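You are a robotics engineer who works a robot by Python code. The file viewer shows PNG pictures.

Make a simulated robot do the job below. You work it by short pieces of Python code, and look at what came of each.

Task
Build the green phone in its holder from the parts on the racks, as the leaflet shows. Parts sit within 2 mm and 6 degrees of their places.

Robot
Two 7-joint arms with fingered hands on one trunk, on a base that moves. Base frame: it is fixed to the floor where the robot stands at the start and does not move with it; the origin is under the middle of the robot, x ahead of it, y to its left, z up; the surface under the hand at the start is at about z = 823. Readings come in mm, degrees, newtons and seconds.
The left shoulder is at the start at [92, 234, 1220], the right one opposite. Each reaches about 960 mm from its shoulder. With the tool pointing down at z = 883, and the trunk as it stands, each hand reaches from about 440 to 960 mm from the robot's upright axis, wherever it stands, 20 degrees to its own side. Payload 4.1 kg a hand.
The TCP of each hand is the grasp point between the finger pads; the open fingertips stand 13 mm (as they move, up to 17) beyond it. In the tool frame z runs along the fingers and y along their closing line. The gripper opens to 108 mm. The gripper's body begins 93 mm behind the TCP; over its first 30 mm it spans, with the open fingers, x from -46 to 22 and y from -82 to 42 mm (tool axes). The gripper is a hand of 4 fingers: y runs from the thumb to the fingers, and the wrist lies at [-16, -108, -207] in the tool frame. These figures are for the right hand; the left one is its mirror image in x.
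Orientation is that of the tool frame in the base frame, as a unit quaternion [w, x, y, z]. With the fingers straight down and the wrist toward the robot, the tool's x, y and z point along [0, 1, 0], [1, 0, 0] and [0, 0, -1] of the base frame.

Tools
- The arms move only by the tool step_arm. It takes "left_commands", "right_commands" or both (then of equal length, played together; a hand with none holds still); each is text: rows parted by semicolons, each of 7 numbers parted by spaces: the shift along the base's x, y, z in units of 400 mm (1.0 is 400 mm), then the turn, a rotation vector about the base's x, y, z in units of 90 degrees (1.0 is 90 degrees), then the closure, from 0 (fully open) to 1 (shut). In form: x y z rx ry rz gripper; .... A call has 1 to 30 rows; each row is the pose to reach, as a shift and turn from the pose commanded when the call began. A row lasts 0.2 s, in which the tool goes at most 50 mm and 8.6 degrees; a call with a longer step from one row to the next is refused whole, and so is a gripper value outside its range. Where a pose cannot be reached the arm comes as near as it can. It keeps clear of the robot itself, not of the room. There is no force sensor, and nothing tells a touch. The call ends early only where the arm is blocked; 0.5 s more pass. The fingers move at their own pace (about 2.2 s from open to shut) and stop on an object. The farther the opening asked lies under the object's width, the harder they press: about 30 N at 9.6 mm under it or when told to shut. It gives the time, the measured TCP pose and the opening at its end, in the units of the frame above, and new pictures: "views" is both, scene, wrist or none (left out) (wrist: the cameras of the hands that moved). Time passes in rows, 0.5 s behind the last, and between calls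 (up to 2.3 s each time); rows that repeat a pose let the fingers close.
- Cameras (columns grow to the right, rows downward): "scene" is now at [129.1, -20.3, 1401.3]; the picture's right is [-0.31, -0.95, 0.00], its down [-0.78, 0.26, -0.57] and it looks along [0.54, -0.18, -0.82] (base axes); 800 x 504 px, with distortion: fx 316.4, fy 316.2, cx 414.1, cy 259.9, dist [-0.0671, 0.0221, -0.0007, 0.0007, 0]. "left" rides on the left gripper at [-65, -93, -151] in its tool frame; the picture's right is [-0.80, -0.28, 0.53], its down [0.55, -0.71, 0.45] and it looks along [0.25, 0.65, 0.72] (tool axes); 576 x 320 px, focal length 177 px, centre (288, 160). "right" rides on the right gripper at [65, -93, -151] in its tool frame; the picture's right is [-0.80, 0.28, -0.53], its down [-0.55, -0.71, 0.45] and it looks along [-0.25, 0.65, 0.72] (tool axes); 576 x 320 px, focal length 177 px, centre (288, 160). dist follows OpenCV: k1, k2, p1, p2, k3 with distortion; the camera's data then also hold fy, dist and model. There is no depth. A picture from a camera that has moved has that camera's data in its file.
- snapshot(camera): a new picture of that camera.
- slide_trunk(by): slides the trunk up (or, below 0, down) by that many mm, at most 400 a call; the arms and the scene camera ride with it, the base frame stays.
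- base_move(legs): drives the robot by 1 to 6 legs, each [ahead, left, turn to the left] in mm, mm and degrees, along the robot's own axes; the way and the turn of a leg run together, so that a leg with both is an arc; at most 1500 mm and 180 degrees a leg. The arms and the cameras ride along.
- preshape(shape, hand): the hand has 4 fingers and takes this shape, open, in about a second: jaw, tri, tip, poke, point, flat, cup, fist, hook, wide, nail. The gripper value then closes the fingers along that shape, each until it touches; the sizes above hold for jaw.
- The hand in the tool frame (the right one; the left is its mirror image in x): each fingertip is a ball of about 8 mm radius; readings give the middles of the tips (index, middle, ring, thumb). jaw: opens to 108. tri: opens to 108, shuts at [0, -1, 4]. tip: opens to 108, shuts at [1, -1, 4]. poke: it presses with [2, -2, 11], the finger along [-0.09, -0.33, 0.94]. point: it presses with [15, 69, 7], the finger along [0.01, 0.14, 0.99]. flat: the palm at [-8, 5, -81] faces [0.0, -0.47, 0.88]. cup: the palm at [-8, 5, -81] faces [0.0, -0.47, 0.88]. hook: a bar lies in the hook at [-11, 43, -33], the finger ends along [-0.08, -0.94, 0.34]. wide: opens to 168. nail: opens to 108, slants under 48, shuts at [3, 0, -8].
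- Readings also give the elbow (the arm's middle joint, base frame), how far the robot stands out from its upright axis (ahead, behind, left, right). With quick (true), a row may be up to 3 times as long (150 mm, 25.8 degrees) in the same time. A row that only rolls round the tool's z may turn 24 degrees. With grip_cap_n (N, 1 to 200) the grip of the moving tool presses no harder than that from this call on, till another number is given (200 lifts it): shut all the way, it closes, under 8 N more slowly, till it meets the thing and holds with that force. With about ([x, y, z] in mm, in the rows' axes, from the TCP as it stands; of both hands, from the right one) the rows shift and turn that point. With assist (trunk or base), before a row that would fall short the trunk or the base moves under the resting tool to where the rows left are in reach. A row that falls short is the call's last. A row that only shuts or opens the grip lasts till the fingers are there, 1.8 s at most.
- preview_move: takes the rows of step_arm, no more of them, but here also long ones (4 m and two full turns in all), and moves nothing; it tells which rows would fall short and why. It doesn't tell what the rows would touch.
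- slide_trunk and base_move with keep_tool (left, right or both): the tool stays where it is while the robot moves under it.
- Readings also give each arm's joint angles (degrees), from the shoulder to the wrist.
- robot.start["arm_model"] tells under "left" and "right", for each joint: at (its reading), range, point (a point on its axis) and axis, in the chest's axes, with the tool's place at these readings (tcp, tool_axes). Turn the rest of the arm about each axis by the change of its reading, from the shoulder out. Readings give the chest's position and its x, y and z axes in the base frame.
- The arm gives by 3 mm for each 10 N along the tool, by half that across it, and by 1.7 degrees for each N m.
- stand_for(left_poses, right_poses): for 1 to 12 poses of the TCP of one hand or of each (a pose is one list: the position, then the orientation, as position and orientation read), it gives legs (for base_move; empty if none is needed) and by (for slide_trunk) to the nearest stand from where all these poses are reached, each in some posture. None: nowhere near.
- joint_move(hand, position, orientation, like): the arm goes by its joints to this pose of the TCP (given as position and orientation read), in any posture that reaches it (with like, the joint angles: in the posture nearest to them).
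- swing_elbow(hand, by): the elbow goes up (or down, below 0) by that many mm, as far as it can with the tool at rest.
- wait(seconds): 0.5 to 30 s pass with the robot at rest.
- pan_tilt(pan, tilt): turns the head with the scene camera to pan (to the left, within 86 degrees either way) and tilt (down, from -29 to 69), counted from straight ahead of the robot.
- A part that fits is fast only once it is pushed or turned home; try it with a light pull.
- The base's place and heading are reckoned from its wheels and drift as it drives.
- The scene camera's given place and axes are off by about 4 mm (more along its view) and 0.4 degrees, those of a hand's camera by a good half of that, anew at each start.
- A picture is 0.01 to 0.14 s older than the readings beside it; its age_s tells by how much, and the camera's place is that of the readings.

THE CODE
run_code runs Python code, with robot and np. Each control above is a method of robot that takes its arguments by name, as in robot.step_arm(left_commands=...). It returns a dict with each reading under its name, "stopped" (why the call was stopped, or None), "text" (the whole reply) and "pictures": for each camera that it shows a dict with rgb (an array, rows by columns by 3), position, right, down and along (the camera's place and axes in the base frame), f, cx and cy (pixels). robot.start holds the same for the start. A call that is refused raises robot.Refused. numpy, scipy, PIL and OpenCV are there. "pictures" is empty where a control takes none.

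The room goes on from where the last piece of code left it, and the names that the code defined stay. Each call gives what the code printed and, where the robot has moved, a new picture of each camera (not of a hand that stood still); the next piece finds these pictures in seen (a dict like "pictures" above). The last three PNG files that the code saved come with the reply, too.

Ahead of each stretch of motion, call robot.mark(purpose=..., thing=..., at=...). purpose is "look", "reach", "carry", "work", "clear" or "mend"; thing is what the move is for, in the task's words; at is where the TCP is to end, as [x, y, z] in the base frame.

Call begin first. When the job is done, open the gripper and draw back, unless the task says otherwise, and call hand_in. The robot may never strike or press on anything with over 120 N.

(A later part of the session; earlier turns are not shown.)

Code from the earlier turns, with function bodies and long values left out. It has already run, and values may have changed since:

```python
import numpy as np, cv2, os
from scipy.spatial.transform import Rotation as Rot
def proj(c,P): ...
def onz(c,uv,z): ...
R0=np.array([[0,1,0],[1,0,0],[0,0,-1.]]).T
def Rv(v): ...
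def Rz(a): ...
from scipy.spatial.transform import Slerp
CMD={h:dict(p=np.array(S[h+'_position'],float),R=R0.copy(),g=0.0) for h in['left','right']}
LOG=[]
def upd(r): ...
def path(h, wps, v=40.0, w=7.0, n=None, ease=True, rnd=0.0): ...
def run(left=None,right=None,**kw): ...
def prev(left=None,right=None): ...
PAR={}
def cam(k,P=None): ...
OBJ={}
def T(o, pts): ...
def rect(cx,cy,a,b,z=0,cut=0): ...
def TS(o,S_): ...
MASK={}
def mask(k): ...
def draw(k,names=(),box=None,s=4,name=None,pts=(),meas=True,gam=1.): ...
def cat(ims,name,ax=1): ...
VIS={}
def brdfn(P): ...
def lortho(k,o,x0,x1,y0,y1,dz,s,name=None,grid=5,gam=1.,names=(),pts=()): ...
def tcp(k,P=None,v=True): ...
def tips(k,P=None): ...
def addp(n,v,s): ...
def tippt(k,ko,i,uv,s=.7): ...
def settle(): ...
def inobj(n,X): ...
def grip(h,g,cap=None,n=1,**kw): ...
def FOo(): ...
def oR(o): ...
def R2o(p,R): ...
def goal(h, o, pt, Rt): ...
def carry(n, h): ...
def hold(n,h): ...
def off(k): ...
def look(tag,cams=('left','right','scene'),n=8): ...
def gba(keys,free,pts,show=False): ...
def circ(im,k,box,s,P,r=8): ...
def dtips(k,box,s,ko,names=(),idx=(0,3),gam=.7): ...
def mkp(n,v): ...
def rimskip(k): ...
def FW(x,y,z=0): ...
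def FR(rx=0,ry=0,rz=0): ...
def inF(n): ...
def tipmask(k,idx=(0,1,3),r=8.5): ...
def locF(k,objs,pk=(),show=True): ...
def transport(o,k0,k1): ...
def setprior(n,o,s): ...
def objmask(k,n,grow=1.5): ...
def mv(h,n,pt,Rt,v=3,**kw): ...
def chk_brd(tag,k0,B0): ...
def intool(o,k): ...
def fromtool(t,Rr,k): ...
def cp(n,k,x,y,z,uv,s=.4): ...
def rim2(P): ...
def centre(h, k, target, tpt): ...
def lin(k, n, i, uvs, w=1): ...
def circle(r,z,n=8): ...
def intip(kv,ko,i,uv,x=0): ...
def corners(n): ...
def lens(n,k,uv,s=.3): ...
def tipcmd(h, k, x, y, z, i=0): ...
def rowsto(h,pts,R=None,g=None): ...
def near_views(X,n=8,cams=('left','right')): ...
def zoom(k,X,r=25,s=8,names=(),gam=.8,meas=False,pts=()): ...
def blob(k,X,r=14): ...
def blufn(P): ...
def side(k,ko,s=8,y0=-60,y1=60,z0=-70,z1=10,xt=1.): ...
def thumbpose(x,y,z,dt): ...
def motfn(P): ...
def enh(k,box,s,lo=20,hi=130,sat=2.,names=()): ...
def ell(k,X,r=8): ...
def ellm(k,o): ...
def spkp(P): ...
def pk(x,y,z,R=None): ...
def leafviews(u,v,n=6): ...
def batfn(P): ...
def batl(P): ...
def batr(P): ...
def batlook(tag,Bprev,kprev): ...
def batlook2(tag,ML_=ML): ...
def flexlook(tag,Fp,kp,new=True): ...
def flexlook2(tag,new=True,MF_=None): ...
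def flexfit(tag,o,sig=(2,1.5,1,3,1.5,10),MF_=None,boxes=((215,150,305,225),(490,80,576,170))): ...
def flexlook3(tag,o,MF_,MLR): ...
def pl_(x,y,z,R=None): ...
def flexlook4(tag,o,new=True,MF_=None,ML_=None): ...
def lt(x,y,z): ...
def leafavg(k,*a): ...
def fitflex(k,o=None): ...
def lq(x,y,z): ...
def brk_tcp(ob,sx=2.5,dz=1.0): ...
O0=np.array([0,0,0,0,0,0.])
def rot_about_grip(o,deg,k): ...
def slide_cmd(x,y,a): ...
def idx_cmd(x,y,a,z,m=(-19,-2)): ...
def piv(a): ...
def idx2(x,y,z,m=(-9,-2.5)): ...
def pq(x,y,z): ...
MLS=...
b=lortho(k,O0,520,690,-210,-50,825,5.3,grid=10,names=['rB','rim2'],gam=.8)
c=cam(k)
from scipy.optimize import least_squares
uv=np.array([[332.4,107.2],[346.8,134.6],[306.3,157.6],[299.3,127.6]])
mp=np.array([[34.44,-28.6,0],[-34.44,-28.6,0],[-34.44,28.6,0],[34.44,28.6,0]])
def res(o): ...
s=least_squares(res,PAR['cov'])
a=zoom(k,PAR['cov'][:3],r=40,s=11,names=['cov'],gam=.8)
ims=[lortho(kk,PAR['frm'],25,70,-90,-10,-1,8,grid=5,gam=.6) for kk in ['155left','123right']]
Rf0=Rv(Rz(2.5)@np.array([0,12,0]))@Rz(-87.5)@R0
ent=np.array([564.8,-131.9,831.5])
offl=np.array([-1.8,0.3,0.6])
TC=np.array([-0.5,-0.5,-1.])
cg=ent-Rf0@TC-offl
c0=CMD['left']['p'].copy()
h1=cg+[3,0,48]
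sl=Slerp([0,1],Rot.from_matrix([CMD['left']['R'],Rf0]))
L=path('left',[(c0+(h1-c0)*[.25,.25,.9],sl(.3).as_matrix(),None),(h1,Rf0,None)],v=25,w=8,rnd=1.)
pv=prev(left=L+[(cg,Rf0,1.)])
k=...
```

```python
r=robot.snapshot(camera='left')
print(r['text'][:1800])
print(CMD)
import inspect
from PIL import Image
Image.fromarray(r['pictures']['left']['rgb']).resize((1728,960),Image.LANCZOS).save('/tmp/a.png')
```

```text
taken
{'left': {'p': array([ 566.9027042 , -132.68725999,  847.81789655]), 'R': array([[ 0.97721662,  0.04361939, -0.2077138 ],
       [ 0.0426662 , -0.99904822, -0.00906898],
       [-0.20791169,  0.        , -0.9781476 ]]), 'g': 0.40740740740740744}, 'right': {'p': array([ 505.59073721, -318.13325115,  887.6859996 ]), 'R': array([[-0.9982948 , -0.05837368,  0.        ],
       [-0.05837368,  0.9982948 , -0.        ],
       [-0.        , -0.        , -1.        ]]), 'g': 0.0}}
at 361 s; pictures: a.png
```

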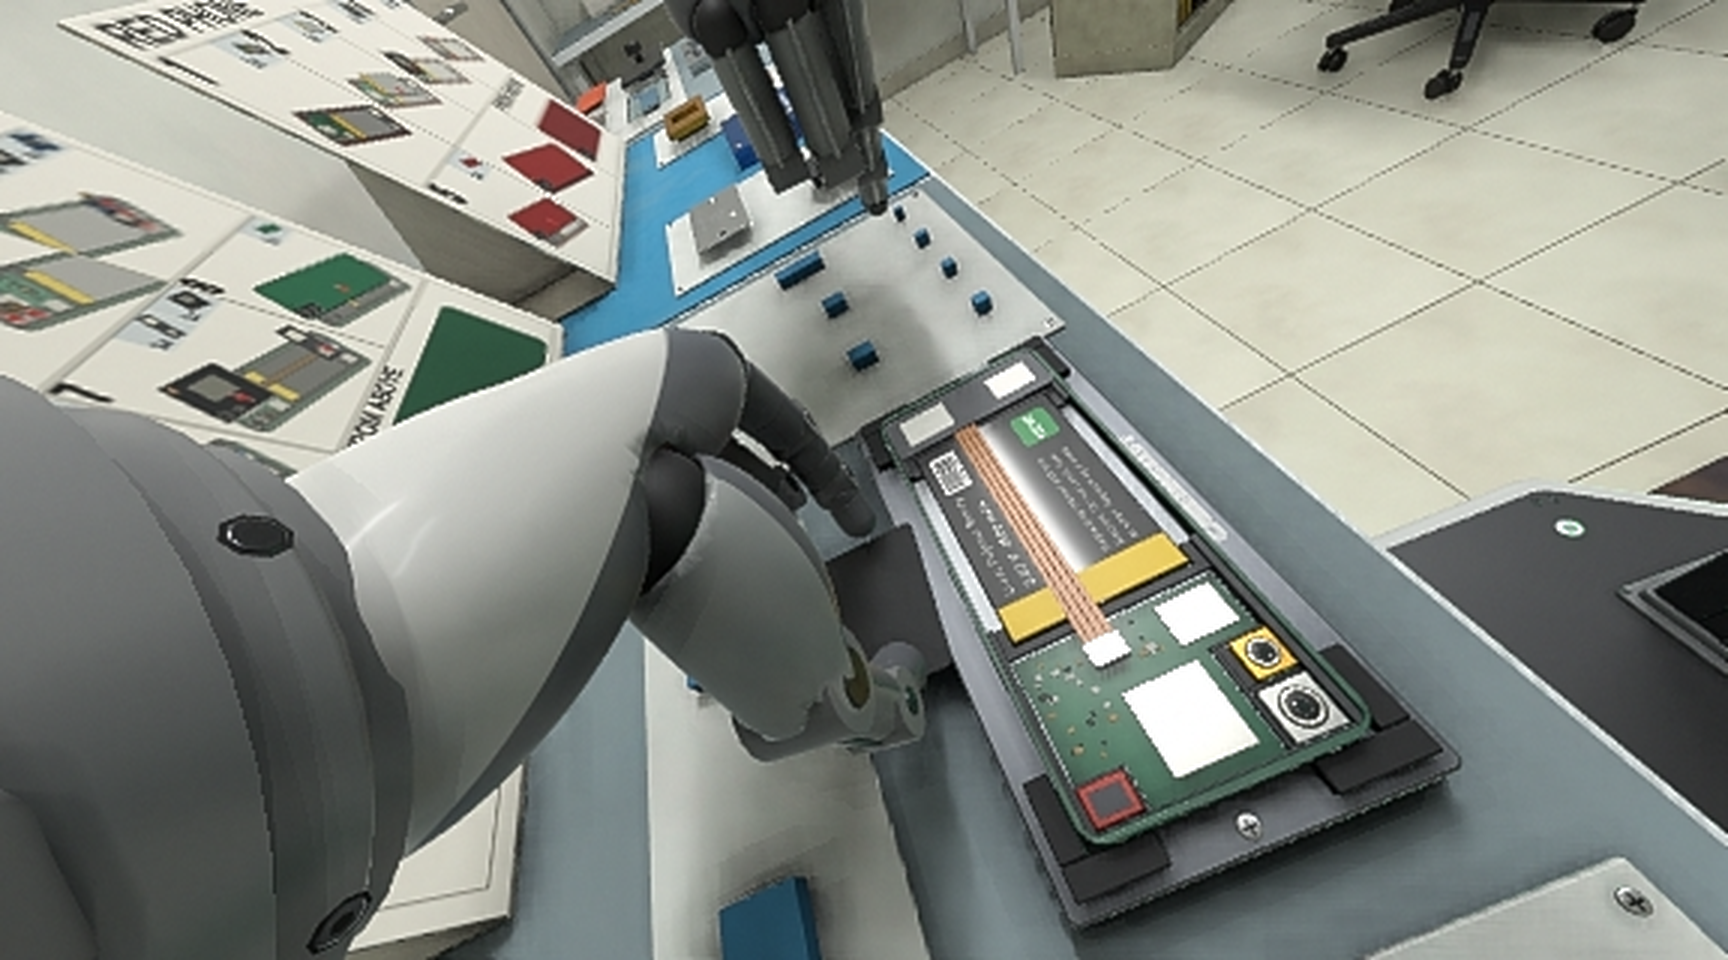

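```python
r=robot.wait(seconds=0.5)
print(r['text'][:2500])
print([k for k in r.keys()])
```

```text
clock: 361.8
left_position: [564.3, -133.4, 849.2]
left_orientation: [0.003, 0.994, 0.022, -0.105]
left_opening: 67.0
left_shape: nail
left_fingertips: [[-1.7, 30.2, 1.1], [9.6, -4.0, -59.8], [26.8, -7.2, -68.0], [2.4, -29.0, -1.2]]
left_joint angles: [76.6, 24.1, -82.8, 88.6, 99.5, -43.5, -13.8]
left_elbow: [466.3, 272.5, 1147.5]
right_position: [503.5, -320.2, 887.2]
right_orientation: [-0.003, -0.028, 1.0, 0.001]
right_opening: 0.1
right_shape: poke
right_fingertips: [[3.4, 0.8, 3.7], [-10.4, -3.7, -50.9], [-26.9, -8.2, -59.8], [6.2, -2.8, -44.2]]
right_joint angles: [86.3, 81.0, -124.7, 100.8, -24.6, 40.9, 71.2]
right_elbow: [282.2, -556.0, 1294.7]
trunk travel left (down, up): [-712.0, 228.0]
robot x, y, heading: [-3.6, 2.1, -0.1]
stands out: [670.0, 289.0, 342.0, 638.0]
chest position: [10.5, 2.1, 1209.3]
chest axes: [[1.0, 0.0004, -0.0077], [-0.0004, 1.0, -0.0011], [0.0077, 0.0011, 1.0]]
head pan, tilt: [-18.3, 55.0]
['stopped', 'text', 'clock', 'left_position', 'left_orientation', 'left_opening', 'left_shape', 'left_fingertips', 'left_joint angles', 'left_elbow', 'right_position', 'right_orientation', 'right_opening', 'right_shape', 'right_fingertips', 'right_joint angles', 'right_elbow', 'trunk travel left (down, up)', 'robot x, y, heading', 'stands out', 'chest position', 'chest axes', 'head pan, tilt', 'pictures']
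at 362 s; pictures: scene
```

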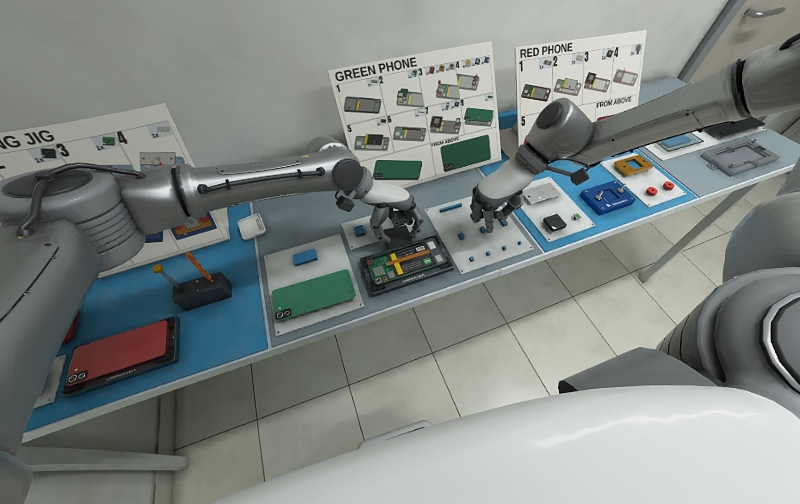

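```python
k='160left'
import re,ast
for i,t in enumerate(LOG):
    if not isinstance(t,str): continue
    for h in ('left','right'):
        m=re.search(h+r'_shape: (\w+)',t)
        if m and m.group(1)=='nail':
            op=re.search(h+r'_opening: ([\d.\-]+)',t).group(1)
            ft=ast.literal_eval(re.search(h+r'_fingertips: (\[\[.*\]\])',t).group(1))
            ck=re.search(r'clock: ([\d.]+)',t).group(1)
            print(i,ck,h,op,ft[0],ft[3],'span %.1f'%np.linalg.norm(np.array(ft[0])-ft[3]))
```

```text
7.1] [2.0, -11.0, -7.9] span 21.8
13 33.0 left 17.5 [-1.9, 14.7, -9.3] [-0.5, -14.5, -10.1] span 29.2
13 33.0 right 5.5 [3.3, 10.7, -7.1] [2.5, -11.6, -9.3] span 22.4
14 35.6 left 50.6 [0.9, 32.2, -5.5] [2.1, -32.7, -8.1] span 65.0
14 35.6 right 4.2 [3.3, 10.7, -7.1] [2.1, -10.8, -8.2] span 21.6
15 37.6 left 50.6 [0.9, 32.2, -5.5] [2.1, -32.7, -8.1] span 65.0
15 37.6 right 5.6 [3.3, 10.7, -7.1] [2.1, -11.2, -9.0] span 22.0
16 38.7 left 41.6 [0.2, 28.0, -7.6] [0.6, -30.2, -8.7] span 58.2
16 38.7 right 5.4 [3.3, 10.7, -7.1] [2.1, -11.2, -9.0] span 22.0
17 39.7 left 33.3 [-1.7, 20.2, -8.3] [-0.1, -25.6, -9.7] span 45.8
17 39.7 right 4.7 [3.3, 10.7, -7.1] [1.8, -10.8, -8.8] span 21.6
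18 41.9 left 0.0 [-3.9, 5.0, -6.5] [-2.4, -7.9, -8.9] span 13.2
18 41.9 right 4.5 [3.3, 10.7, -7.1] [1.8, -10.8, -8.8] span 21.6
19 46.2 right 4.0 [3.3, 10.7, -7.1] [1.8, -10.8, -8.8] span 21.6
20 48.2 right 4.1 [3.3, 12.3, -7.5] [1.8, -10.8, -8.8] span 23.2
21 49.5 right 4.9 [2.3, 10.8, -6.6] [1.8, -10.8, -8.8] span 21.7
22 50.4 right 4.9 [2.3, 10.8, -6.6] [1.8, -10.8, -8.8] span 21.7
23 53.1 right 5.0 [2.3, 10.8, -6.6] [1.6, -10.5, -9.5] span 21.5
24 54.0 right 4.9 [2.3, 10.8, -6.6] [2.3, -11.1, -7.9] span 21.9
25 54.9 right 4.9 [2.3, 10.8, -6.6] [2.3, -11.1, -7.9] span 21.9
26 56.4 right 5.7 [2.3, 10.8, -6.6] [1.5, -11.1, -8.8] span 22.0
27 59.3 right 4.2 [2.3, 10.8, -6.6] [1.0, -10.9, -8.4] span 21.8
28 62.2 right 4.6 [2.3, 10.8, -6.6] [1.0, -10.9, -8.4] span 21.8
29 66.5 right 0.0 [3.2, 5.8, -7.2] [2.1, -7.0, -8.9] span 13.0
30 68.1 right 23.4 [2.9, 20.3, -7.0] [0.5, -19.9, -9.5] span 40.3
31 70.0 right 23.4 [2.9, 20.3, -7.0] [0.5, -19.9, -9.5] span 40.3
32 71.5 right 5.9 [3.6, 9.1, -7.6] [1.9, -12.3, -9.1] span 21.5
33 72.2 right 5.5 [3.6, 9.1, -7.6] [1.7, -12.3, -7.3] span 21.5
34 74.1 right 4.6 [3.2, 10.0, -6.5] [1.3, -12.1, -9.0] span 22.3
35 75.0 right 5.6 [3.9, 10.5, -7.1] [1.3, -12.1, -9.0] span 22.8
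36 75.9 right 5.8 [3.2, 10.2, -7.3] [1.3, -12.1, -9.0] span 22.4
37 77.4 right 16.9 [2.2, 16.5, -6.9] [1.4, -16.8, -9.0] span 33.4
38 81.1 right 21.4 [1.8, 19.3, -7.2] [-0.3, -19.7, -8.4] span 39.1
39 83.1 right 21.4 [1.8, 19.3, -7.2] [-0.3, -19.7, -8.4] span 39.1
40 84.6 right 3.4 [3.8, 9.0, -7.1] [1.9, -11.1, -8.7] span 20.3
41 85.5 right 3.0 [3.8, 9.0, -7.1] [2.1, -11.2, -8.3] span 20.3
42 88.8 right 3.7 [3.5, 10.0, -6.2] [2.0, -9.8, -9.4] span 20.1
43 90.1 right 2.4 [2.7, 8.4, -6.0] [2.0, -11.0, -8.0] span 19.5
44 91.0 right 2.4 [2.7, 8.4, -6.0] [2.0, -11.0, -8.0] span 19.5
45 92.5 right 14.7 [2.2, 16.0, -7.9] [1.1, -15.9, -8.1] span 31.9
46 94.3 right 16.1 [2.2, 16.0, -7.9] [0.9, -16.7, -9.0] span 32.7
47 98.7 right 21.7 [2.6, 19.1, -6.6] [-0.1, -20.3, -9.0] span 39.6
48 100.6 right 22.1 [1.8, 18.1, -7.5] [-0.1, -20.3, -9.0] span 38.5
49 102.1 right 6.7 [3.3, 10.6, -8.1] [2.5, -12.0, -8.6] span 22.6
50 102.9 right 5.8 [3.3, 11.5, -5.9] [1.7, -11.1, -9.1] span 22.9
51 106.8 right 7.6 [2.9, 11.3, -7.5] [1.7, -12.5, -9.0] span 23.9
52 108.3 right 8.6 [2.9, 11.3, -7.5] [1.7, -12.5, -9.0] span 23.9
53 109.8 right 18.3 [1.9, 16.6, -8.2] [0.9, -18.0, -8.7] span 34.6
54 111.0 right 18.4 [1.5, 16.7, -8.5] [0.9, -18.0, -8.7] span 34.7
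64 135.3 right 43.3 [1.5, 22.0, -6.7] [-3.8, -36.7, -3.5] span 59.0
65 137.5 right 29.0 [1.9, 21.7, -7.4] [-0.3, -22.7, -9.2] span 44.5
66 138.4 right 12.0 [1.8, 14.3, -7.3] [0.5, -14.7, -7.3] span 29.0
67 139.1 right 14.5 [3.4, 14.8, -7.3] [1.6, -15.2, -9.6] span 30.1
68 142.0 right 14.4 [3.4, 14.8, -7.3] [0.6, -13.8, -8.6] span 28.8
69 143.1 right 14.4 [3.4, 14.8, -7.3] [1.1, -15.1, -9.0] span 30.0
70 143.6 right 14.6 [3.4, 14.8, -7.3] [1.1, -15.1, -9.0] span 30.0
71 145.1 right 24.2 [1.8, 20.4, -6.4] [0.1, -20.5, -9.4] span 41.0
72 146.4 right 25.3 [1.8, 19.4, -7.3] [0.4, -20.7, -9.1] span 40.2
73 147.0 right 25.0 [1.8, 19.4, -7.3] [0.4, -20.7, -9.1] span 40.2
74 149.3 right 21.8 [1.3, 18.9, -8.7] [-0.4, -19.2, -9.2] span 38.1
75 150.4 right 21.8 [1.3, 18.9, -8.7] [-0.4, -19.2, -9.2] span 38.1
76 152.3 right 3.1 [2.6, 9.4, -7.2] [2.2, -9.5, -8.2] span 18.9
77 155.2 right 2.4 [2.9, 9.8, -6.8] [2.2, -9.5, -8.2] span 19.4
78 156.5 right 1.9 [2.9, 9.8, -6.8] [2.2, -9.5, -8.2] span 19.4
79 157.4 right 1.9 [3.1, 8.5, -7.6] [1.7, -8.5, -7.8] span 17.1
80 159.3 right 19.6 [1.7, 18.5, -8.2] [1.6, -16.8, -9.2] span 35.3
81 161.5 right 26.0 [2.4, 21.8, -6.2] [-0.2, -21.6, -9.1] span 43.6
82 162.7 right 26.1 [2.4, 21.8, -6.2] [-0.2, -21.6, -9.1] span 43.6
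83 164.2 right 15.3 [2.1, 16.0, -7.2] [0.9, -17.2, -8.4] span 33.2
84 167.9 right 14.9 [2.1, 16.0, -7.2] [0.5, -16.4, -7.8] span 32.4
85 168.8 right 14.7 [2.1, 16.0, -7.2] [1.8, -17.4, -7.8] span 33.4
86 169.3 right 14.6 [2.2, 14.8, -8.3] [1.0, -17.4, -8.4] span 32.2
87 170.7 right 25.0 [1.8, 19.9, -7.9] [0.3, -22.9, -7.6] span 42.8
88 172.2 right 25.6 [1.8, 19.9, -7.9] [-0.2, -21.0, -9.2] span 41.0
105 205.7 right 16.6 [1.7, 15.1, -7.5] [1.3, -17.2, -8.8] span 32.3
106 206.8 right 16.8 [2.3, 15.5, -7.3] [1.3, -17.2, -8.8] span 32.7
107 208.3 right 0.0 [2.8, 7.4, -7.6] [1.6, -9.8, -8.8] span 17.3
108 209.5 right 0.0 [2.3, 6.7, -7.1] [2.7, -8.1, -9.0] span 14.9
109 211.6 right 0.0 [3.6, 5.9, -8.5] [2.7, -8.1, -9.0] span 14.0
110 212.7 right 0.0 [3.9, 4.7, -8.0] [2.7, -8.1, -9.0] span 12.9
111 213.2 right 0.0 [3.9, 4.7, -8.0] [2.7, -8.1, -9.0] span 12.9
112 214.3 right 14.3 [1.4, 14.5, -7.0] [0.7, -15.6, -8.8] span 30.2
113 215.9 right 16.0 [2.2, 15.3, -7.8] [0.7, -15.6, -8.8] span 31.0
114 217.0 right 12.8 [2.2, 15.3, -7.8] [0.7, -15.4, -8.1] span 30.7
115 218.0 right 15.6 [2.2, 15.3, -7.8] [1.4, -15.7, -8.7] span 31.0
116 223.1 right 14.8 [2.2, 15.3, -7.8] [0.7, -16.1, -9.0] span 31.5
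117 224.8 right 14.4 [2.2, 15.3, -7.8] [0.5, -14.4, -9.4] span 29.8
118 227.1 right 15.2 [2.2, 15.3, -7.8] [0.7, -15.6, -9.1] span 31.0
119 228.2 right 14.7 [2.2, 15.3, -7.8] [1.1, -15.3, -8.8] span 30.6
120 230.8 right 14.5 [2.2, 15.3, -7.8] [1.1, -15.3, -8.8] span 30.6
121 231.6 right 14.5 [2.2, 15.3, -7.8] [1.1, -15.3, -8.8] span 30.6
122 234.0 right 14.5 [2.2, 15.3, -7.8] [1.1, -15.3, -8.8] span 30.6
123 235.5 right 14.5 [2.2, 15.3, -7.8] [1.1, -15.3, -8.8] span 30.6
124 236.6 right 14.5 [2.2, 15.3, -7.8] [1.1, -15.3, -8.8] span 30.6
125 239.4 right 14.5 [2.2, 15.3, -7.8] [1.1, -15.3, -8.8] span 30.6
126 241.1 right 14.5 [2.2, 15.3, -7.8] [1.1, -15.3, -8.8] span 30.6
127 242.4 right 14.5 [2.2, 15.3, -7.8] [1.1, -15.3, -8.8] span 30.6
135 263.2 right 32.6 [1.6, 23.2, -7.9] [-1.7, -25.4, -9.1] span 48.7
136 264.3 right 33.2 [0.6, 24.5, -7.0] [0.0, -23.4, -9.5] span 48.0
137 266.0 right 6.1 [2.8, 13.9, -7.2] [3.2, -6.5, -9.3] span 20.5
138 266.9 right 0.0 [2.4, 7.7, -5.4] [2.8, -5.6, -8.9] span 13.8
139 268.6 right 24.8 [0.4, 19.5, -6.9] [-0.3, -19.3, -8.4] span 38.8
140 269.4 right 13.3 [2.2, 14.6, -6.6] [1.0, -17.0, -8.8] span 31.7
141 270.5 right 0.0 [2.8, 7.1, -6.9] [2.2, -8.9, -8.7] span 16.1
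142 272.4 right 0.0 [3.5, 5.2, -6.9] [2.0, -6.1, -9.5] span 11.7
143 274.0 right 0.0 [3.5, 5.2, -6.9] [2.0, -6.1, -9.5] span 11.7
144 280.4 right 0.0 [3.5, 5.2, -6.9] [2.2, -6.4, -8.4] span 11.8
148 291.2 right 26.6 [2.1, 19.9, -7.9] [0.4, -22.0, -8.5] span 41.9
149 292.4 right 26.1 [2.1, 19.9, -7.9] [0.5, -20.8, -8.9] span 40.7
150 293.9 right 13.3 [1.6, 13.7, -6.1] [1.3, -15.5, -8.3] span 29.3
151 295.1 right 12.6 [1.6, 13.7, -6.1] [1.3, -15.5, -8.3] span 29.3
152 299.1 right 0.0 [3.6, 5.6, -8.0] [1.8, -6.7, -8.7] span 12.5
153 301.0 right 0.0 [3.6, 5.6, -8.0] [3.1, -6.2, -8.1] span 11.8
161 326.9 right 23.0 [2.3, 19.3, -7.5] [0.5, -20.1, -8.9] span 39.5
162 328.1 right 23.2 [2.3, 19.3, -7.5] [0.5, -20.1, -8.9] span 39.5
163 329.0 right 10.3 [2.0, 14.1, -6.3] [1.0, -16.6, -8.8] span 30.8
164 331.3 right 12.6 [2.0, 13.0, -8.8] [0.7, -14.1, -8.5] span 27.1
165 331.9 right 12.6 [2.5, 14.2, -8.5] [0.7, -14.1, -8.5] span 28.4
166 333.0 right 22.0 [2.0, 19.0, -8.6] [0.2, -19.1, -9.2] span 38.1
167 334.3 right 21.5 [2.0, 19.0, -8.6] [0.2, -19.1, -9.2] span 38.1
179 361.3 left 66.4 [-1.7, 30.2, 1.1] [2.8, -29.8, -3.0] span 60.3
at 362 s; pictures: none, as the robot has not moved
```

```python
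look('161',('left','right','scene'))
for t in LOG[-4:]:
    print('\n'.join(l for l in t.split('\n') if l.startswith(('clock','left_pos','left_op','left_sh','left_fi'))))
k='161left'
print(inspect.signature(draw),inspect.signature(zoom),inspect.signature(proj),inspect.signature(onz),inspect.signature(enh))
print(tcp(k)); print(tips(k))
```

```text
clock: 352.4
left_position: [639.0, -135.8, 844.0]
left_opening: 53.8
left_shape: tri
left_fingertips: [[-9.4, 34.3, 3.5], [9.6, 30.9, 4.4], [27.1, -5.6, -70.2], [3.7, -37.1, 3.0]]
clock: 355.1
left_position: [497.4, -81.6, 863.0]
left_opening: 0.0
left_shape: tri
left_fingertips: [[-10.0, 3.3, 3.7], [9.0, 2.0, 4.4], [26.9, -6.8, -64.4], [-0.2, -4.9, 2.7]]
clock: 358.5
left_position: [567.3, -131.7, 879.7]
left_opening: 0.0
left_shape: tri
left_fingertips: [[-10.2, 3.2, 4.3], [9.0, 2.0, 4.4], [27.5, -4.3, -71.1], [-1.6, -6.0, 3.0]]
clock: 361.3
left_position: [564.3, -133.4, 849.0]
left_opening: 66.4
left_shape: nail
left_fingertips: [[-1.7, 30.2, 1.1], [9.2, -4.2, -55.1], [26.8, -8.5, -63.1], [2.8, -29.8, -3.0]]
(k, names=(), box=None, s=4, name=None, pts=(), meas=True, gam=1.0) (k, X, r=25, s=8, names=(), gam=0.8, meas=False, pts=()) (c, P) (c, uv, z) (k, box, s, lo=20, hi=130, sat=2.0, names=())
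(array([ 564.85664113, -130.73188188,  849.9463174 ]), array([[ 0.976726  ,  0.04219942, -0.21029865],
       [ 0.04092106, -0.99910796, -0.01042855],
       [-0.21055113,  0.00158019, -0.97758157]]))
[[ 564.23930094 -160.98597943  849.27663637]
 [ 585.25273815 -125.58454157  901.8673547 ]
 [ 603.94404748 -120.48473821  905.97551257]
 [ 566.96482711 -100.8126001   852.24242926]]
at 362 s; pictures: none, as the robot has not moved
```

```python
k='161left'
tp=tips(k)
c=cam(k)
print(proj(c,tp))
p,Rr=tcp(k)
alt=[p+Rr@np.array([-1.7,41.5,2]),p+Rr@np.array([2.4,-41.5,1])]
print(proj(c,np.array(alt)))
im=draw(k,['cov'],box=(230,130,350,270),s=8,name='/tmp/a.png',pts=[tp[0],tp[3]]+alt,meas=False,gam=0.8)
print(type(im))
for kk in ('161right','161scene'):
    print(kk,proj(cam(kk),np.array([tp[0],tp[3]]+alt)))
```

```text
[[284.99632576 172.22483808]
 [248.03003252 184.01133751]
 [225.12241472 196.38692126]
 [296.54971397 222.33775565]]
[[282.81824934 165.38814708]
 [303.30765181 235.3105621 ]]
<class 'numpy.ndarray'>
161right [[328.33337594 151.96822066]
 [335.46680519 133.52812851]
 [327.01301244 156.25662221]
 [334.41341112 130.92051836]]
161scene [[411.61415157 234.38808355]
 [385.66112172 239.05702168]
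 [416.28317988 233.35706229]
 [380.96361432 241.95292619]]
at 362 s; pictures: a.png
```

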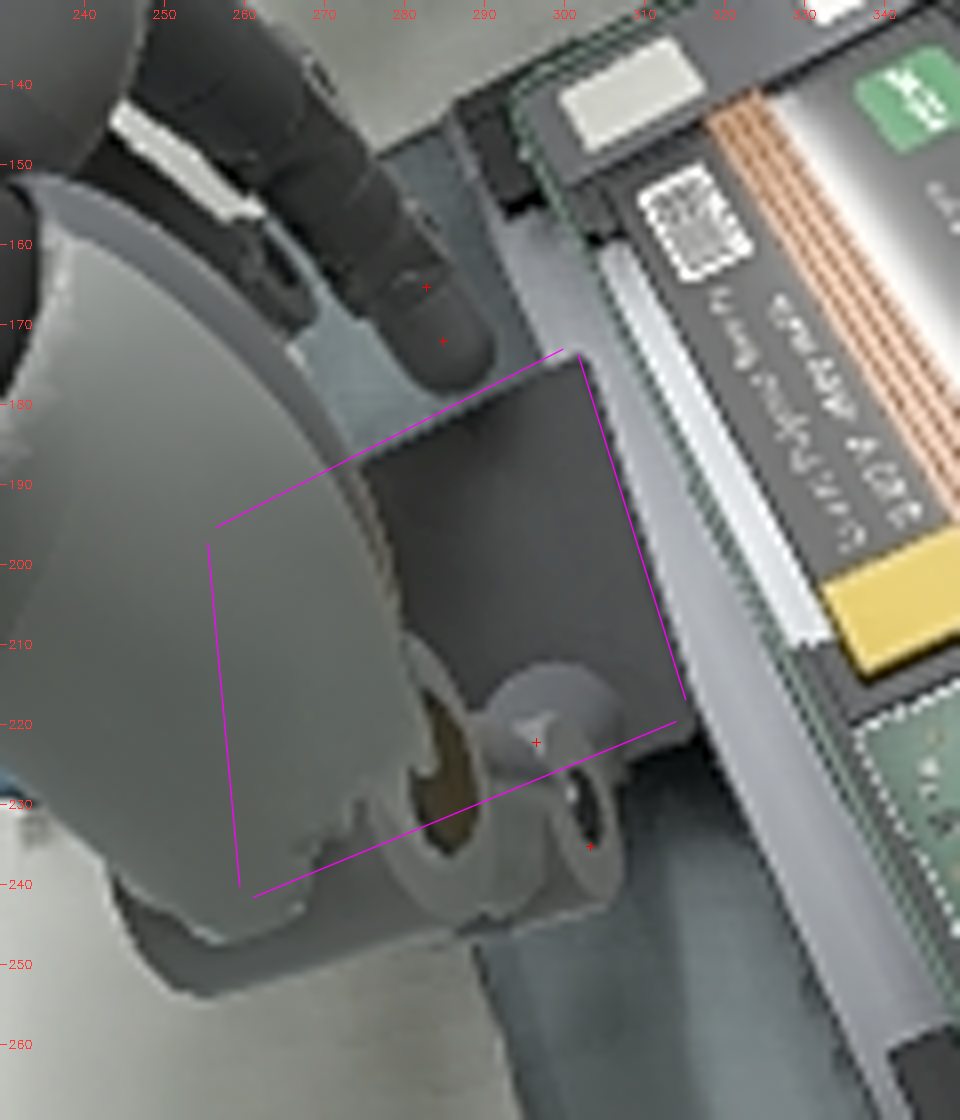

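```python
robot.mark(purpose='mend',thing='top cover',at=[564.8,-131.9,831])
r=grip('left',1-76/108)
print('\n'.join(l for l in LOG[-1].split('\n') if l.startswith(('clock','left_pos','left_op','left_sh','left_fi'))))
```

```text
left p [ 564.3 -133.4  849.1] err [-2.6 -0.7  1.3] rot err [-0.08  0.06  0.04] open 76.7 tips [[-0.5, 45.4, 4.1], [10.4, -3.6, -50.7], [26.3, -8.2, -60.5], [4.8, -46.1, 2.8]] 
   q [76.6, 24.1, -82.8, 88.6, 99.5, -43.5, -13.8] elbow [466.3, 272.5, 1147.5]
t 362.8 chest [10.5, 2.1, 1209.3] base [-3.6, 2.1, -0.1]
clock: 362.8
left_position: [564.3, -133.4, 849.1]
left_opening: 76.7
left_shape: nail
left_fingertips: [[-0.5, 45.4, 4.1], [10.4, -3.6, -50.7], [26.3, -8.2, -60.5], [4.8, -46.1, 2.8]]
at 363 s; pictures: scene, left
```

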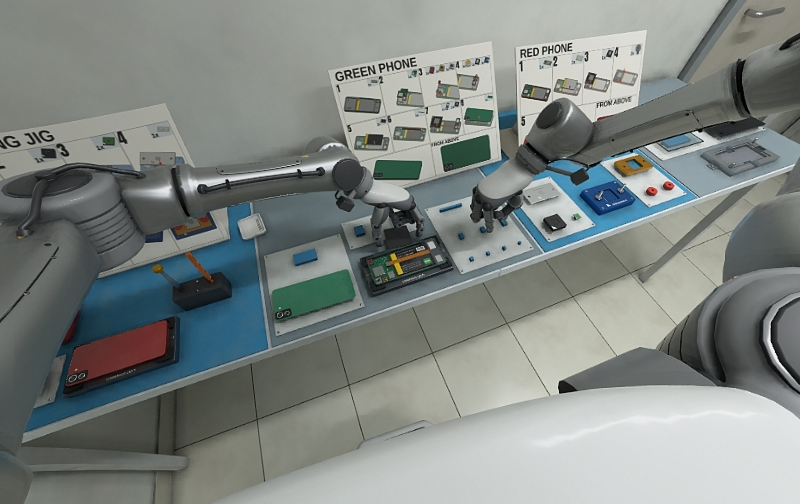

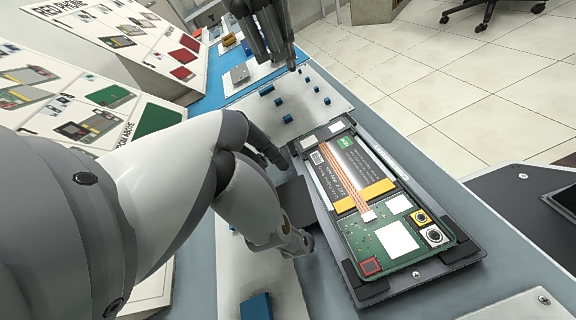

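```python
r=grip('left',1-63/108)
```

```text
left p [ 564.3 -133.4  849.2] err [-2.6 -0.7  1.4] rot err [-0.08  0.06  0.04] open 64.5 tips [[0.4, 33.5, -0.6], [9.9, -3.9, -52.0], [27.6, -7.9, -61.8], [2.8, -36.1, -0.2]] 
   q [76.6, 24.1, -82.8, 88.6, 99.5, -43.5, -13.8] elbow [466.3, 272.5, 1147.5]
t 363.9 chest [10.5, 2.1, 1209.3] base [-3.6, 2.1, -0.1]
at 364 s; pictures: scene, left
```

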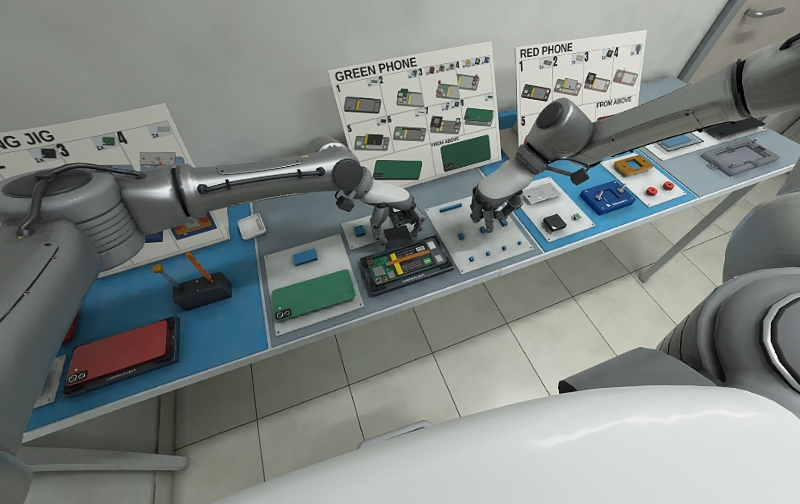

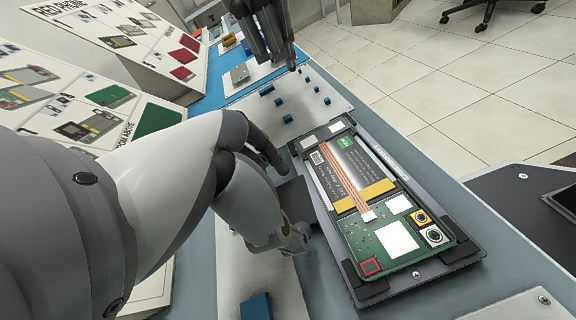

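```python
r=robot.wait(seconds=1.0); upd(r)
print(r['left_opening'],r['left_fingertips'])
look('162',('left','right','scene'))
k='162left'
tp=tips(k); print(tp)
im=draw(k,['cov'],box=(230,130,350,270),s=8,name='/tmp/a.png',pts=[tp[0],tp[3]],meas=False,gam=0.8)
```

```text
62.8 [[-0.7, 39.1, 0.1], [10.0, -3.8, -51.8], [26.9, -8.7, -58.9], [4.3, -40.3, -2.0]]
[[ 565.80092957 -169.82148728  850.05327969]
 [ 585.35633419 -125.98222309  898.47037445]
 [ 603.14936724 -120.32109444  901.84522223]
 [ 567.77555794  -90.26583843  850.93053671]]
at 365 s; pictures: scene, a.png
```

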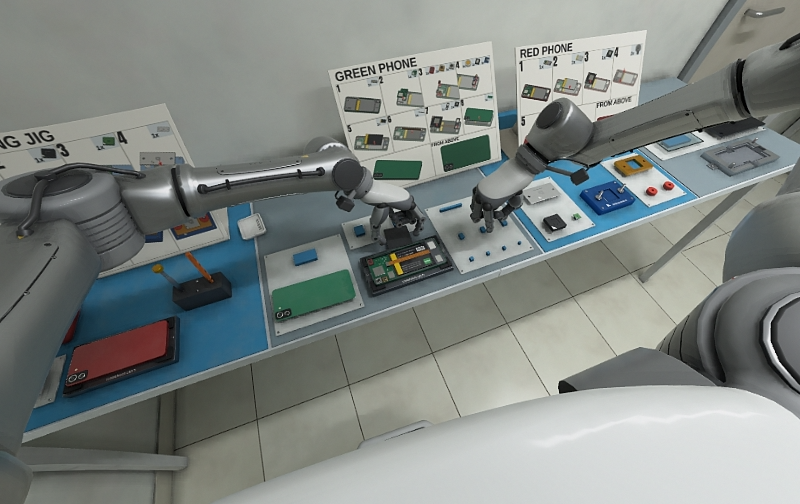

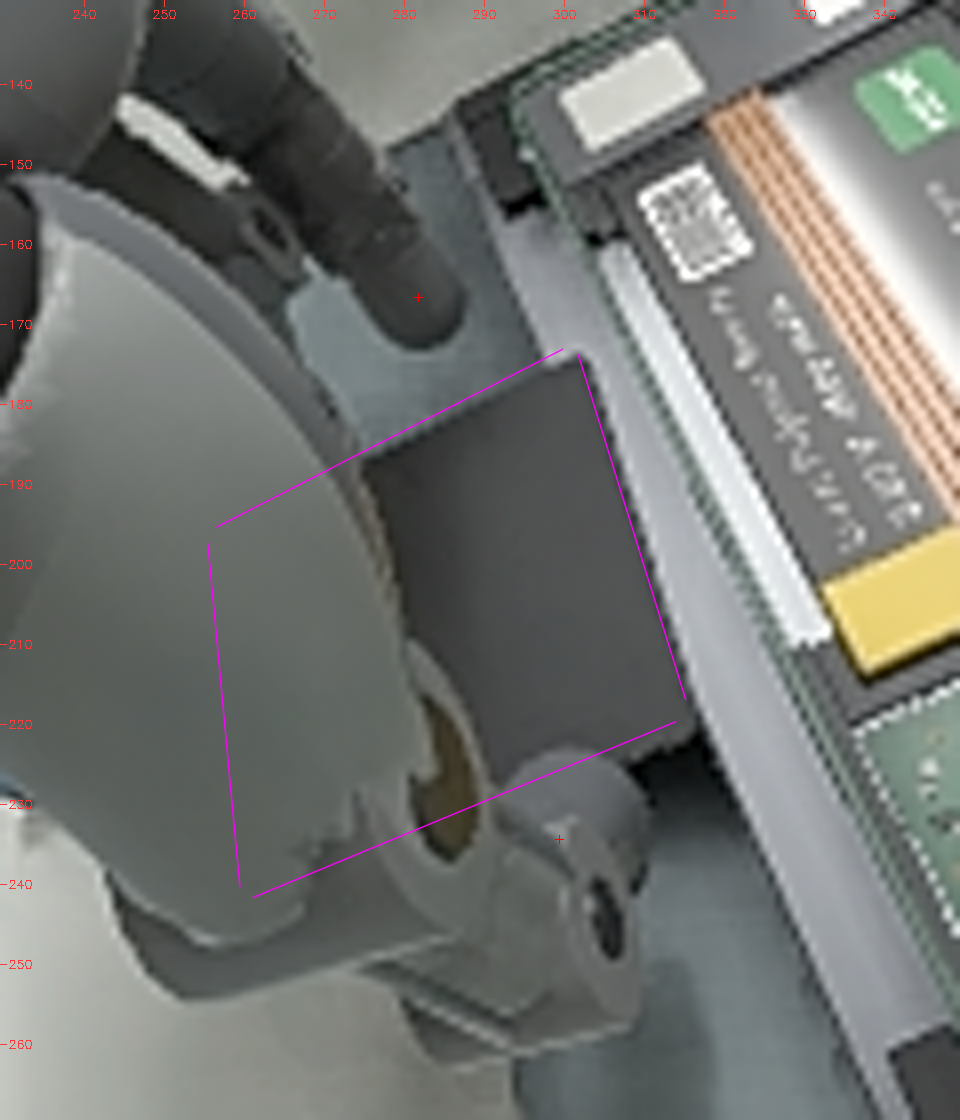

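```python
k='162left'
MLN=[[(0,120),(30,128),(60,138),(95,156),(130,135),(170,120),(222,105),(245,110),(258,130),(275,148),(290,163),(290,174),(280,177),(273,178),(280,205),(292,222),(302,219),(313,228),(313,245),(310,262),(284,266),(270,257),(245,256),(236,240),(210,212),(175,252),(140,282),(122,320),(0,320)],
     [(218,0),(300,0),(300,75),(255,68)]]
MASK[k]=MLN
locF(k,['rA','rB','rC','rim2','batl','brkl'])
draw(k,['rA','rB','rC','rim2','batl','brkl','cov'],box=(200,50,576,320),s=4,name='/tmp/a.png',pts=[tips(k)[0],tips(k)[3]],meas=True,gam=0.8)
print(tcp(k)[0],off(k)); print(tips(k)[[0,3]])
```

```text
n 133 med px 0.192 out 0.03
  v_162left [-1.01 -0.26  2.33  0.14  0.01 -0.11] +- [0.17 0.16 0.09 0.04 0.04 0.04]
[ 566.20571585 -132.28502907  848.5295106 ] [-0.69698835  0.40223093  0.71161404]
[[ 567.13364482 -171.38040839  848.54572801]
 [ 569.14144285  -91.82802666  849.62151029]]
at 365 s; pictures: a.png
```

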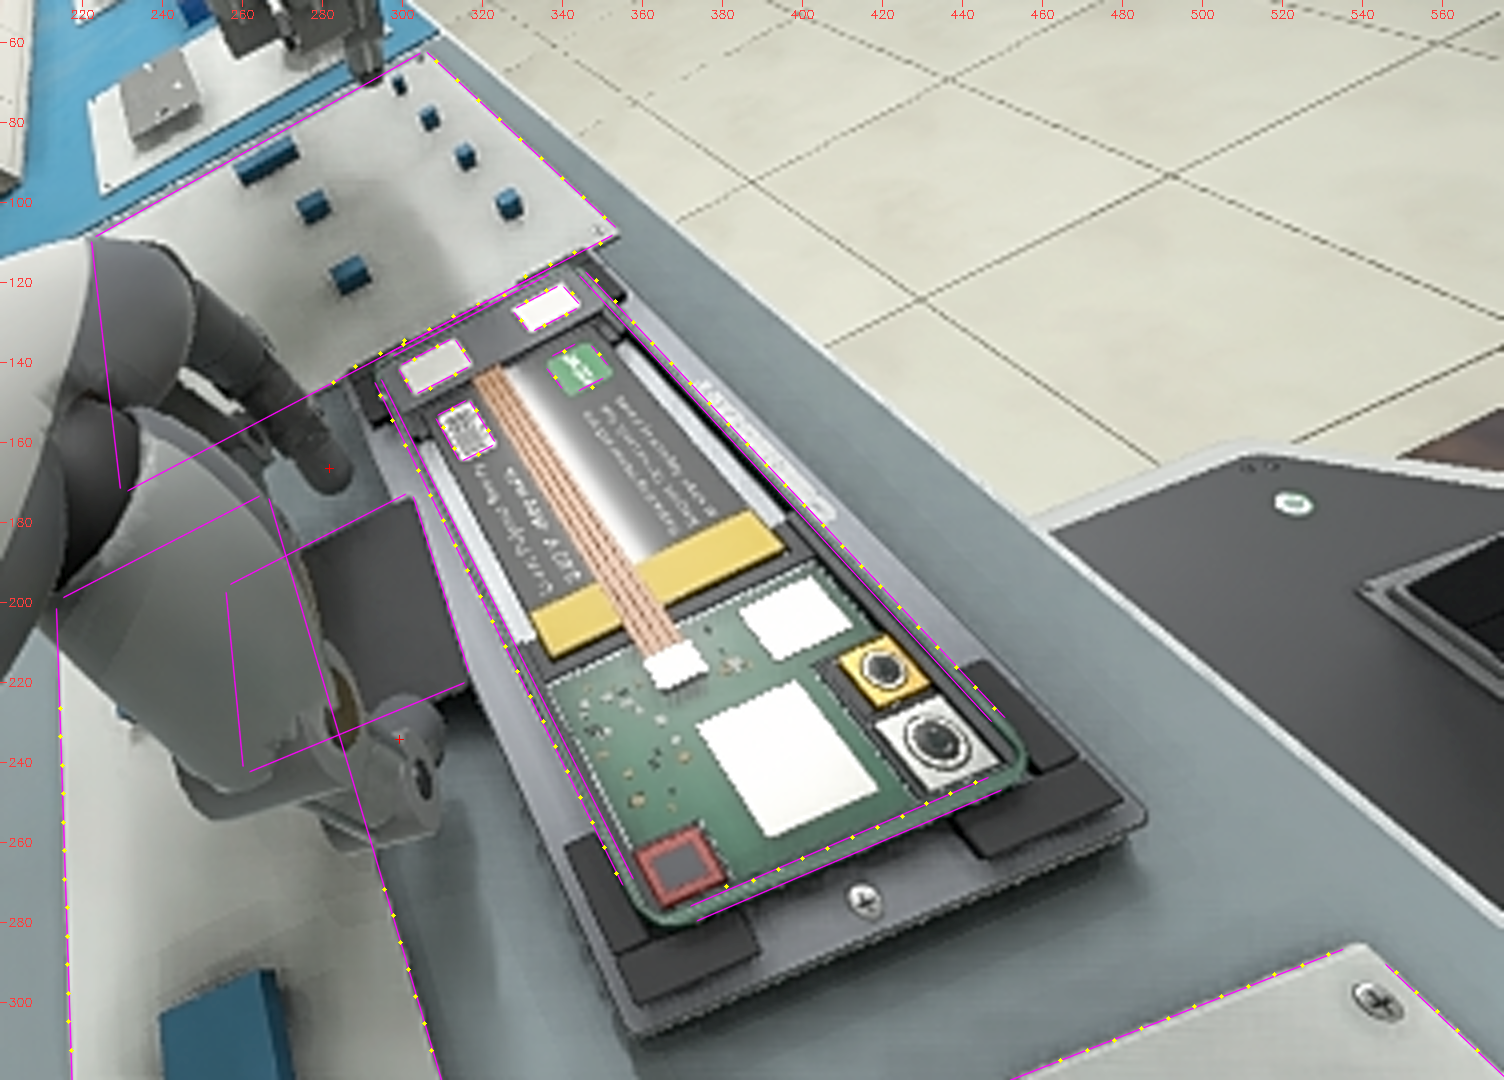

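```python
robot.mark(purpose='mend',thing='top cover',at=[564,-132.6,831.3])
c0=CMD['left']['p'].copy()
cdown=c0+np.array([-2.2,-0.3,-17.0])
rows=rowsto('left',[c0+[-1.5,-0.2,-5],c0+[-2.2,-0.3,-10],c0+[-2.2,-0.3,-14],cdown])
print(rows)
r=run(left=rows)
look('163',('left','right','scene'))
k='163left'; MASK[k]=MLN
locF(k,['rA','rB','rC','rim2','batl','brkl'])
draw(k,['rA','rB','rC','rim2','batl','brkl','cov'],box=(230,130,370,280),s=7,name='/tmp/a.png',pts=[tips(k)[0],tips(k)[3]],meas=False,gam=0.8)
print(tcp(k)[0],off(k)); print(tips(k)[[0,3]])
```

```text
[(array([ 565.4027042 , -132.88725999,  842.81789655]), array([[ 0.97721662,  0.04361939, -0.2077138 ],
       [ 0.0426662 , -0.99904822, -0.00906898],
       [-0.20791169,  0.        , -0.9781476 ]]), 0.41666666666666663), (array([ 564.7027042 , -132.98725999,  837.81789655]), array([[ 0.97721662,  0.04361939, -0.2077138 ],
       [ 0.0426662 , -0.99904822, -0.00906898],
       [-0.20791169,  0.        , -0.9781476 ]]), 0.41666666666666663), (array([ 564.7027042 , -132.98725999,  833.81789655]), array([[ 0.97721662,  0.04361939, -0.2077138 ],
       [ 0.0426662 , -0.99904822, -0.00906898],
       [-0.20791169,  0.        , -0.9781476 ]]), 0.41666666666666663), (array([ 564.7027042 , -132.98725999,  830.81789655]), array([[ 0.97721662,  0.04361939, -0.2077138 ],
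       [ 0.0426662 , -0.99904822, -0.00906898],
       [-0.20791169,  0.        , -0.9781476 ]]), 0.41666666666666663)]
Traceback (most recent call last):
  File "code276", line 6, in <module>
    r=run(left=rows)
  File "code6", line 46, in run
    a={h+'_commands':rows(h,L[i:i+30]) for h,L in D.items()}
                     ~~~~^^^^^^^^^^^^^
TypeError: 'list' object is not callable
at 365 s; pictures: none, as the robot has not moved
```

```python
import linecache,gc,types
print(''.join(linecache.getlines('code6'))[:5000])
cands=[o for o in gc.get_objects() if isinstance(o,types.FunctionType) and o.__name__=='rows']
print(cands)
import dis
dis.dis(run)
```

```text
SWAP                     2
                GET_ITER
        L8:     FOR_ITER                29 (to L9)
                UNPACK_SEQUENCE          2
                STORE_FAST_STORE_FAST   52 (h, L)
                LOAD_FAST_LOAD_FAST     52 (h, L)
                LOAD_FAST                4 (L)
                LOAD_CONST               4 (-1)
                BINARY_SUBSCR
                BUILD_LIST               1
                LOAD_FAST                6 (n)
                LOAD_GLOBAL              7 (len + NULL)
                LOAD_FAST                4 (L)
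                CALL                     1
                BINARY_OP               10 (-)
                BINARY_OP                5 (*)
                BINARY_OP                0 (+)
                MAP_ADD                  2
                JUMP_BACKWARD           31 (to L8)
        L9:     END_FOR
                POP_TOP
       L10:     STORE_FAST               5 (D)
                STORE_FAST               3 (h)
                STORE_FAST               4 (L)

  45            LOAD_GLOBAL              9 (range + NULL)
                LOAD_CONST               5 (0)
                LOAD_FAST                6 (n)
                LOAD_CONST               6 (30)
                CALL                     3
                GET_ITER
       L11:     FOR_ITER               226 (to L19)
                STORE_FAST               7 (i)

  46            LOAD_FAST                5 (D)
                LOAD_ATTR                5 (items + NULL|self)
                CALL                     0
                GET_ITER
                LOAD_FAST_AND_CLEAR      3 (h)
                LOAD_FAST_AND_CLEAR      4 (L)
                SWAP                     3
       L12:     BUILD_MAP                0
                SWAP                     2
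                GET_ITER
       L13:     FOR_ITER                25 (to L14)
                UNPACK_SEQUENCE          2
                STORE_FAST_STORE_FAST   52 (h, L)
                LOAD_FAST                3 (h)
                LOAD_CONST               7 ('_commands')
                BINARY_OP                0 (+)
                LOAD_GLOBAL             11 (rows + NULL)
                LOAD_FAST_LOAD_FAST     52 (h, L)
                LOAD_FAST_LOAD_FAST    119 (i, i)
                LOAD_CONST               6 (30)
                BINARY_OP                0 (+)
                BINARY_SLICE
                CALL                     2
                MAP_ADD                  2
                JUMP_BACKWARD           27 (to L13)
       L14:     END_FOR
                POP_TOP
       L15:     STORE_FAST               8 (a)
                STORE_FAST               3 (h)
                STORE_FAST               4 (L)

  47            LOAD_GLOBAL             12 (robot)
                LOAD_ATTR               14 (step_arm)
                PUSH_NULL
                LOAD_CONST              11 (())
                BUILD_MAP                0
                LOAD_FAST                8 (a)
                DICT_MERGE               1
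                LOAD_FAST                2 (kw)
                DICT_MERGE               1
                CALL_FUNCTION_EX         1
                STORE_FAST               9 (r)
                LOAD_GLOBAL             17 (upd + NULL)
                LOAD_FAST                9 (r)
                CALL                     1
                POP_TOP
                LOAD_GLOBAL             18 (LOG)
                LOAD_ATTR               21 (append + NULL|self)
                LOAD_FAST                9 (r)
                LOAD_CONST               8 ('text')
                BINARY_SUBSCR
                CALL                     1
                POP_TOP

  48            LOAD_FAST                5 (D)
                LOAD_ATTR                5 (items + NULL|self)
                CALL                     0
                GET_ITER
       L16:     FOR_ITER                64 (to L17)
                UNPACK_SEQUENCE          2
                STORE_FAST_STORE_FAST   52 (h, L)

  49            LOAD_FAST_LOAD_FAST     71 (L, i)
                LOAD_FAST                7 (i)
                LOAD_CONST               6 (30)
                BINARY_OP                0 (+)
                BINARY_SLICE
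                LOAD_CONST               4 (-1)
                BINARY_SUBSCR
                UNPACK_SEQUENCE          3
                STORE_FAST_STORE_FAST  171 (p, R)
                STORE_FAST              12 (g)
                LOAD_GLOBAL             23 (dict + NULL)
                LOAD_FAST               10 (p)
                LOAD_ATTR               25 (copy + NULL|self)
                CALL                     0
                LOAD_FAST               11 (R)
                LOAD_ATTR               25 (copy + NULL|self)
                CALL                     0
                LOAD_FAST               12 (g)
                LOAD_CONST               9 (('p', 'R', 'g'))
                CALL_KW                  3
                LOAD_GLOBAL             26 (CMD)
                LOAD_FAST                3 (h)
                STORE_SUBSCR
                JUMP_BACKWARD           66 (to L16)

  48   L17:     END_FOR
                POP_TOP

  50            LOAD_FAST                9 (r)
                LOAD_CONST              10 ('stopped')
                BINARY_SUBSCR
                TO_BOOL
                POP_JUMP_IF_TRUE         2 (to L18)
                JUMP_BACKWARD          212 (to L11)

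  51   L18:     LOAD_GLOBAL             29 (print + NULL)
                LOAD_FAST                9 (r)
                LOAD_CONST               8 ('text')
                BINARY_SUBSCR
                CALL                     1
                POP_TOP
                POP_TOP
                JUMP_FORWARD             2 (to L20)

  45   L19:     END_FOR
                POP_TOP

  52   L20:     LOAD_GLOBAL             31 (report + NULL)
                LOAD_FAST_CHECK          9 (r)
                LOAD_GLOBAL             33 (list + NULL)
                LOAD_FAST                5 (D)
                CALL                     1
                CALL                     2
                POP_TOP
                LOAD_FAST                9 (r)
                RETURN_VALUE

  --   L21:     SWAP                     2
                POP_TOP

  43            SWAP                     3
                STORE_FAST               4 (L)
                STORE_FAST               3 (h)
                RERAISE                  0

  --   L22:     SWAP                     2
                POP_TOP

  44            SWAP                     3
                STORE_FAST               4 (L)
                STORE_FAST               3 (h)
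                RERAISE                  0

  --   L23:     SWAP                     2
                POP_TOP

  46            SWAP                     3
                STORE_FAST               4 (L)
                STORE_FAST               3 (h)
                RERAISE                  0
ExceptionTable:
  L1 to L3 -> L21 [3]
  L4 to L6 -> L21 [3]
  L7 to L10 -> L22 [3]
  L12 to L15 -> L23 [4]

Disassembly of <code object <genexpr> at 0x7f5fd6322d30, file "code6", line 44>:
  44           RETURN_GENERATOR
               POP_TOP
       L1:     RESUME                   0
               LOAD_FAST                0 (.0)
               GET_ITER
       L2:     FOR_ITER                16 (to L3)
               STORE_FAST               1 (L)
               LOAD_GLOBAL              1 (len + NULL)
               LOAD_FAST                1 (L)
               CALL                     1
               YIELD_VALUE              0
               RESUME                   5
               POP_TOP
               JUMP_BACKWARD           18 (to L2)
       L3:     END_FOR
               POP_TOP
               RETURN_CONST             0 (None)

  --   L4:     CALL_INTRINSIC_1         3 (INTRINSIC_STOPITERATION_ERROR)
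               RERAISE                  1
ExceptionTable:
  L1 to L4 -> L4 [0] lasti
at 365 s; pictures: none, as the robot has not moved
```

```python
def rows(h,L):
    p0,Rc=CMD[h]['p'],CMD[h]['R']
    out=[]
    for p,R_r,g in L:
        d=(np.asarray(p)-p0)/400.
        rv=Rot.from_matrix(R_r@Rc.T).as_rotvec()/(np.pi/2)
        out.append(' '.join('%.6f'%x for x in list(d)+list(rv)+[min(1,max(0,g))]))
    return '; '.join(out)
c0=CMD['left']['p'].copy()
cdown=c0+np.array([-2.2,-0.3,-17.0])
LL=rowsto('left',[c0+[-1.5,-0.2,-5],c0+[-2.2,-0.3,-10],c0+[-2.2,-0.3,-14],cdown])
print(rows('left',LL))
r=run(left=LL)
look('163',('left','right','scene'))
k='163left'; MASK[k]=MLN
locF(k,['rA','rB','rC','rim2','batl','brkl'])
draw(k,['rA','rB','rC','rim2','batl','brkl','cov'],box=(230,130,370,280),s=7,name='/tmp/a.png',pts=[tips(k)[0],tips(k)[3]],meas=False,gam=0.8)
print(tcp(k)[0],off(k)); print(tips(k)[[0,3]])
```

```text
-0.003750 -0.000500 -0.012500 0.000000 0.000000 0.000000 0.416667; -0.005500 -0.000750 -0.025000 0.000000 0.000000 0.000000 0.416667; -0.005500 -0.000750 -0.035000 0.000000 0.000000 0.000000 0.416667; -0.005500 -0.000750 -0.042500 0.000000 0.000000 0.000000 0.416667
left p [ 562.4 -131.5  833.3] err [-2.3  1.5  2.5] rot err [-0.08  0.17  0.04] open 62.8 tips [[-0.7, 39.1, 0.1], [10.0, -3.8, -51.8], [26.9, -8.7, -58.9], [4.3, -40.3, -2.0]] 
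   q [75.2, 23.3, -83.4, 87.8, 98.5, -42.8, -14.4] elbow [463.4, 272.7, 1138.2]
t 366.0 chest [10.3, 2.1, 1209.4] base [-3.6, 2.1, -0.1]
n 133 med px 0.196 out 0.02
  v_163left [-0.67 -0.25  1.36  0.27 -0.23 -0.04] +- [0.14 0.13 0.07 0.04 0.04 0.04]
[ 563.34555727 -132.23597156  831.6629416 ] [-1.35714693  0.75128843  0.84504505]
[[ 564.30024859 -171.33047761  831.52817748]
 [ 566.25774056  -91.78133592  832.89649057]]
at 366 s; pictures: scene, left, a.png
```

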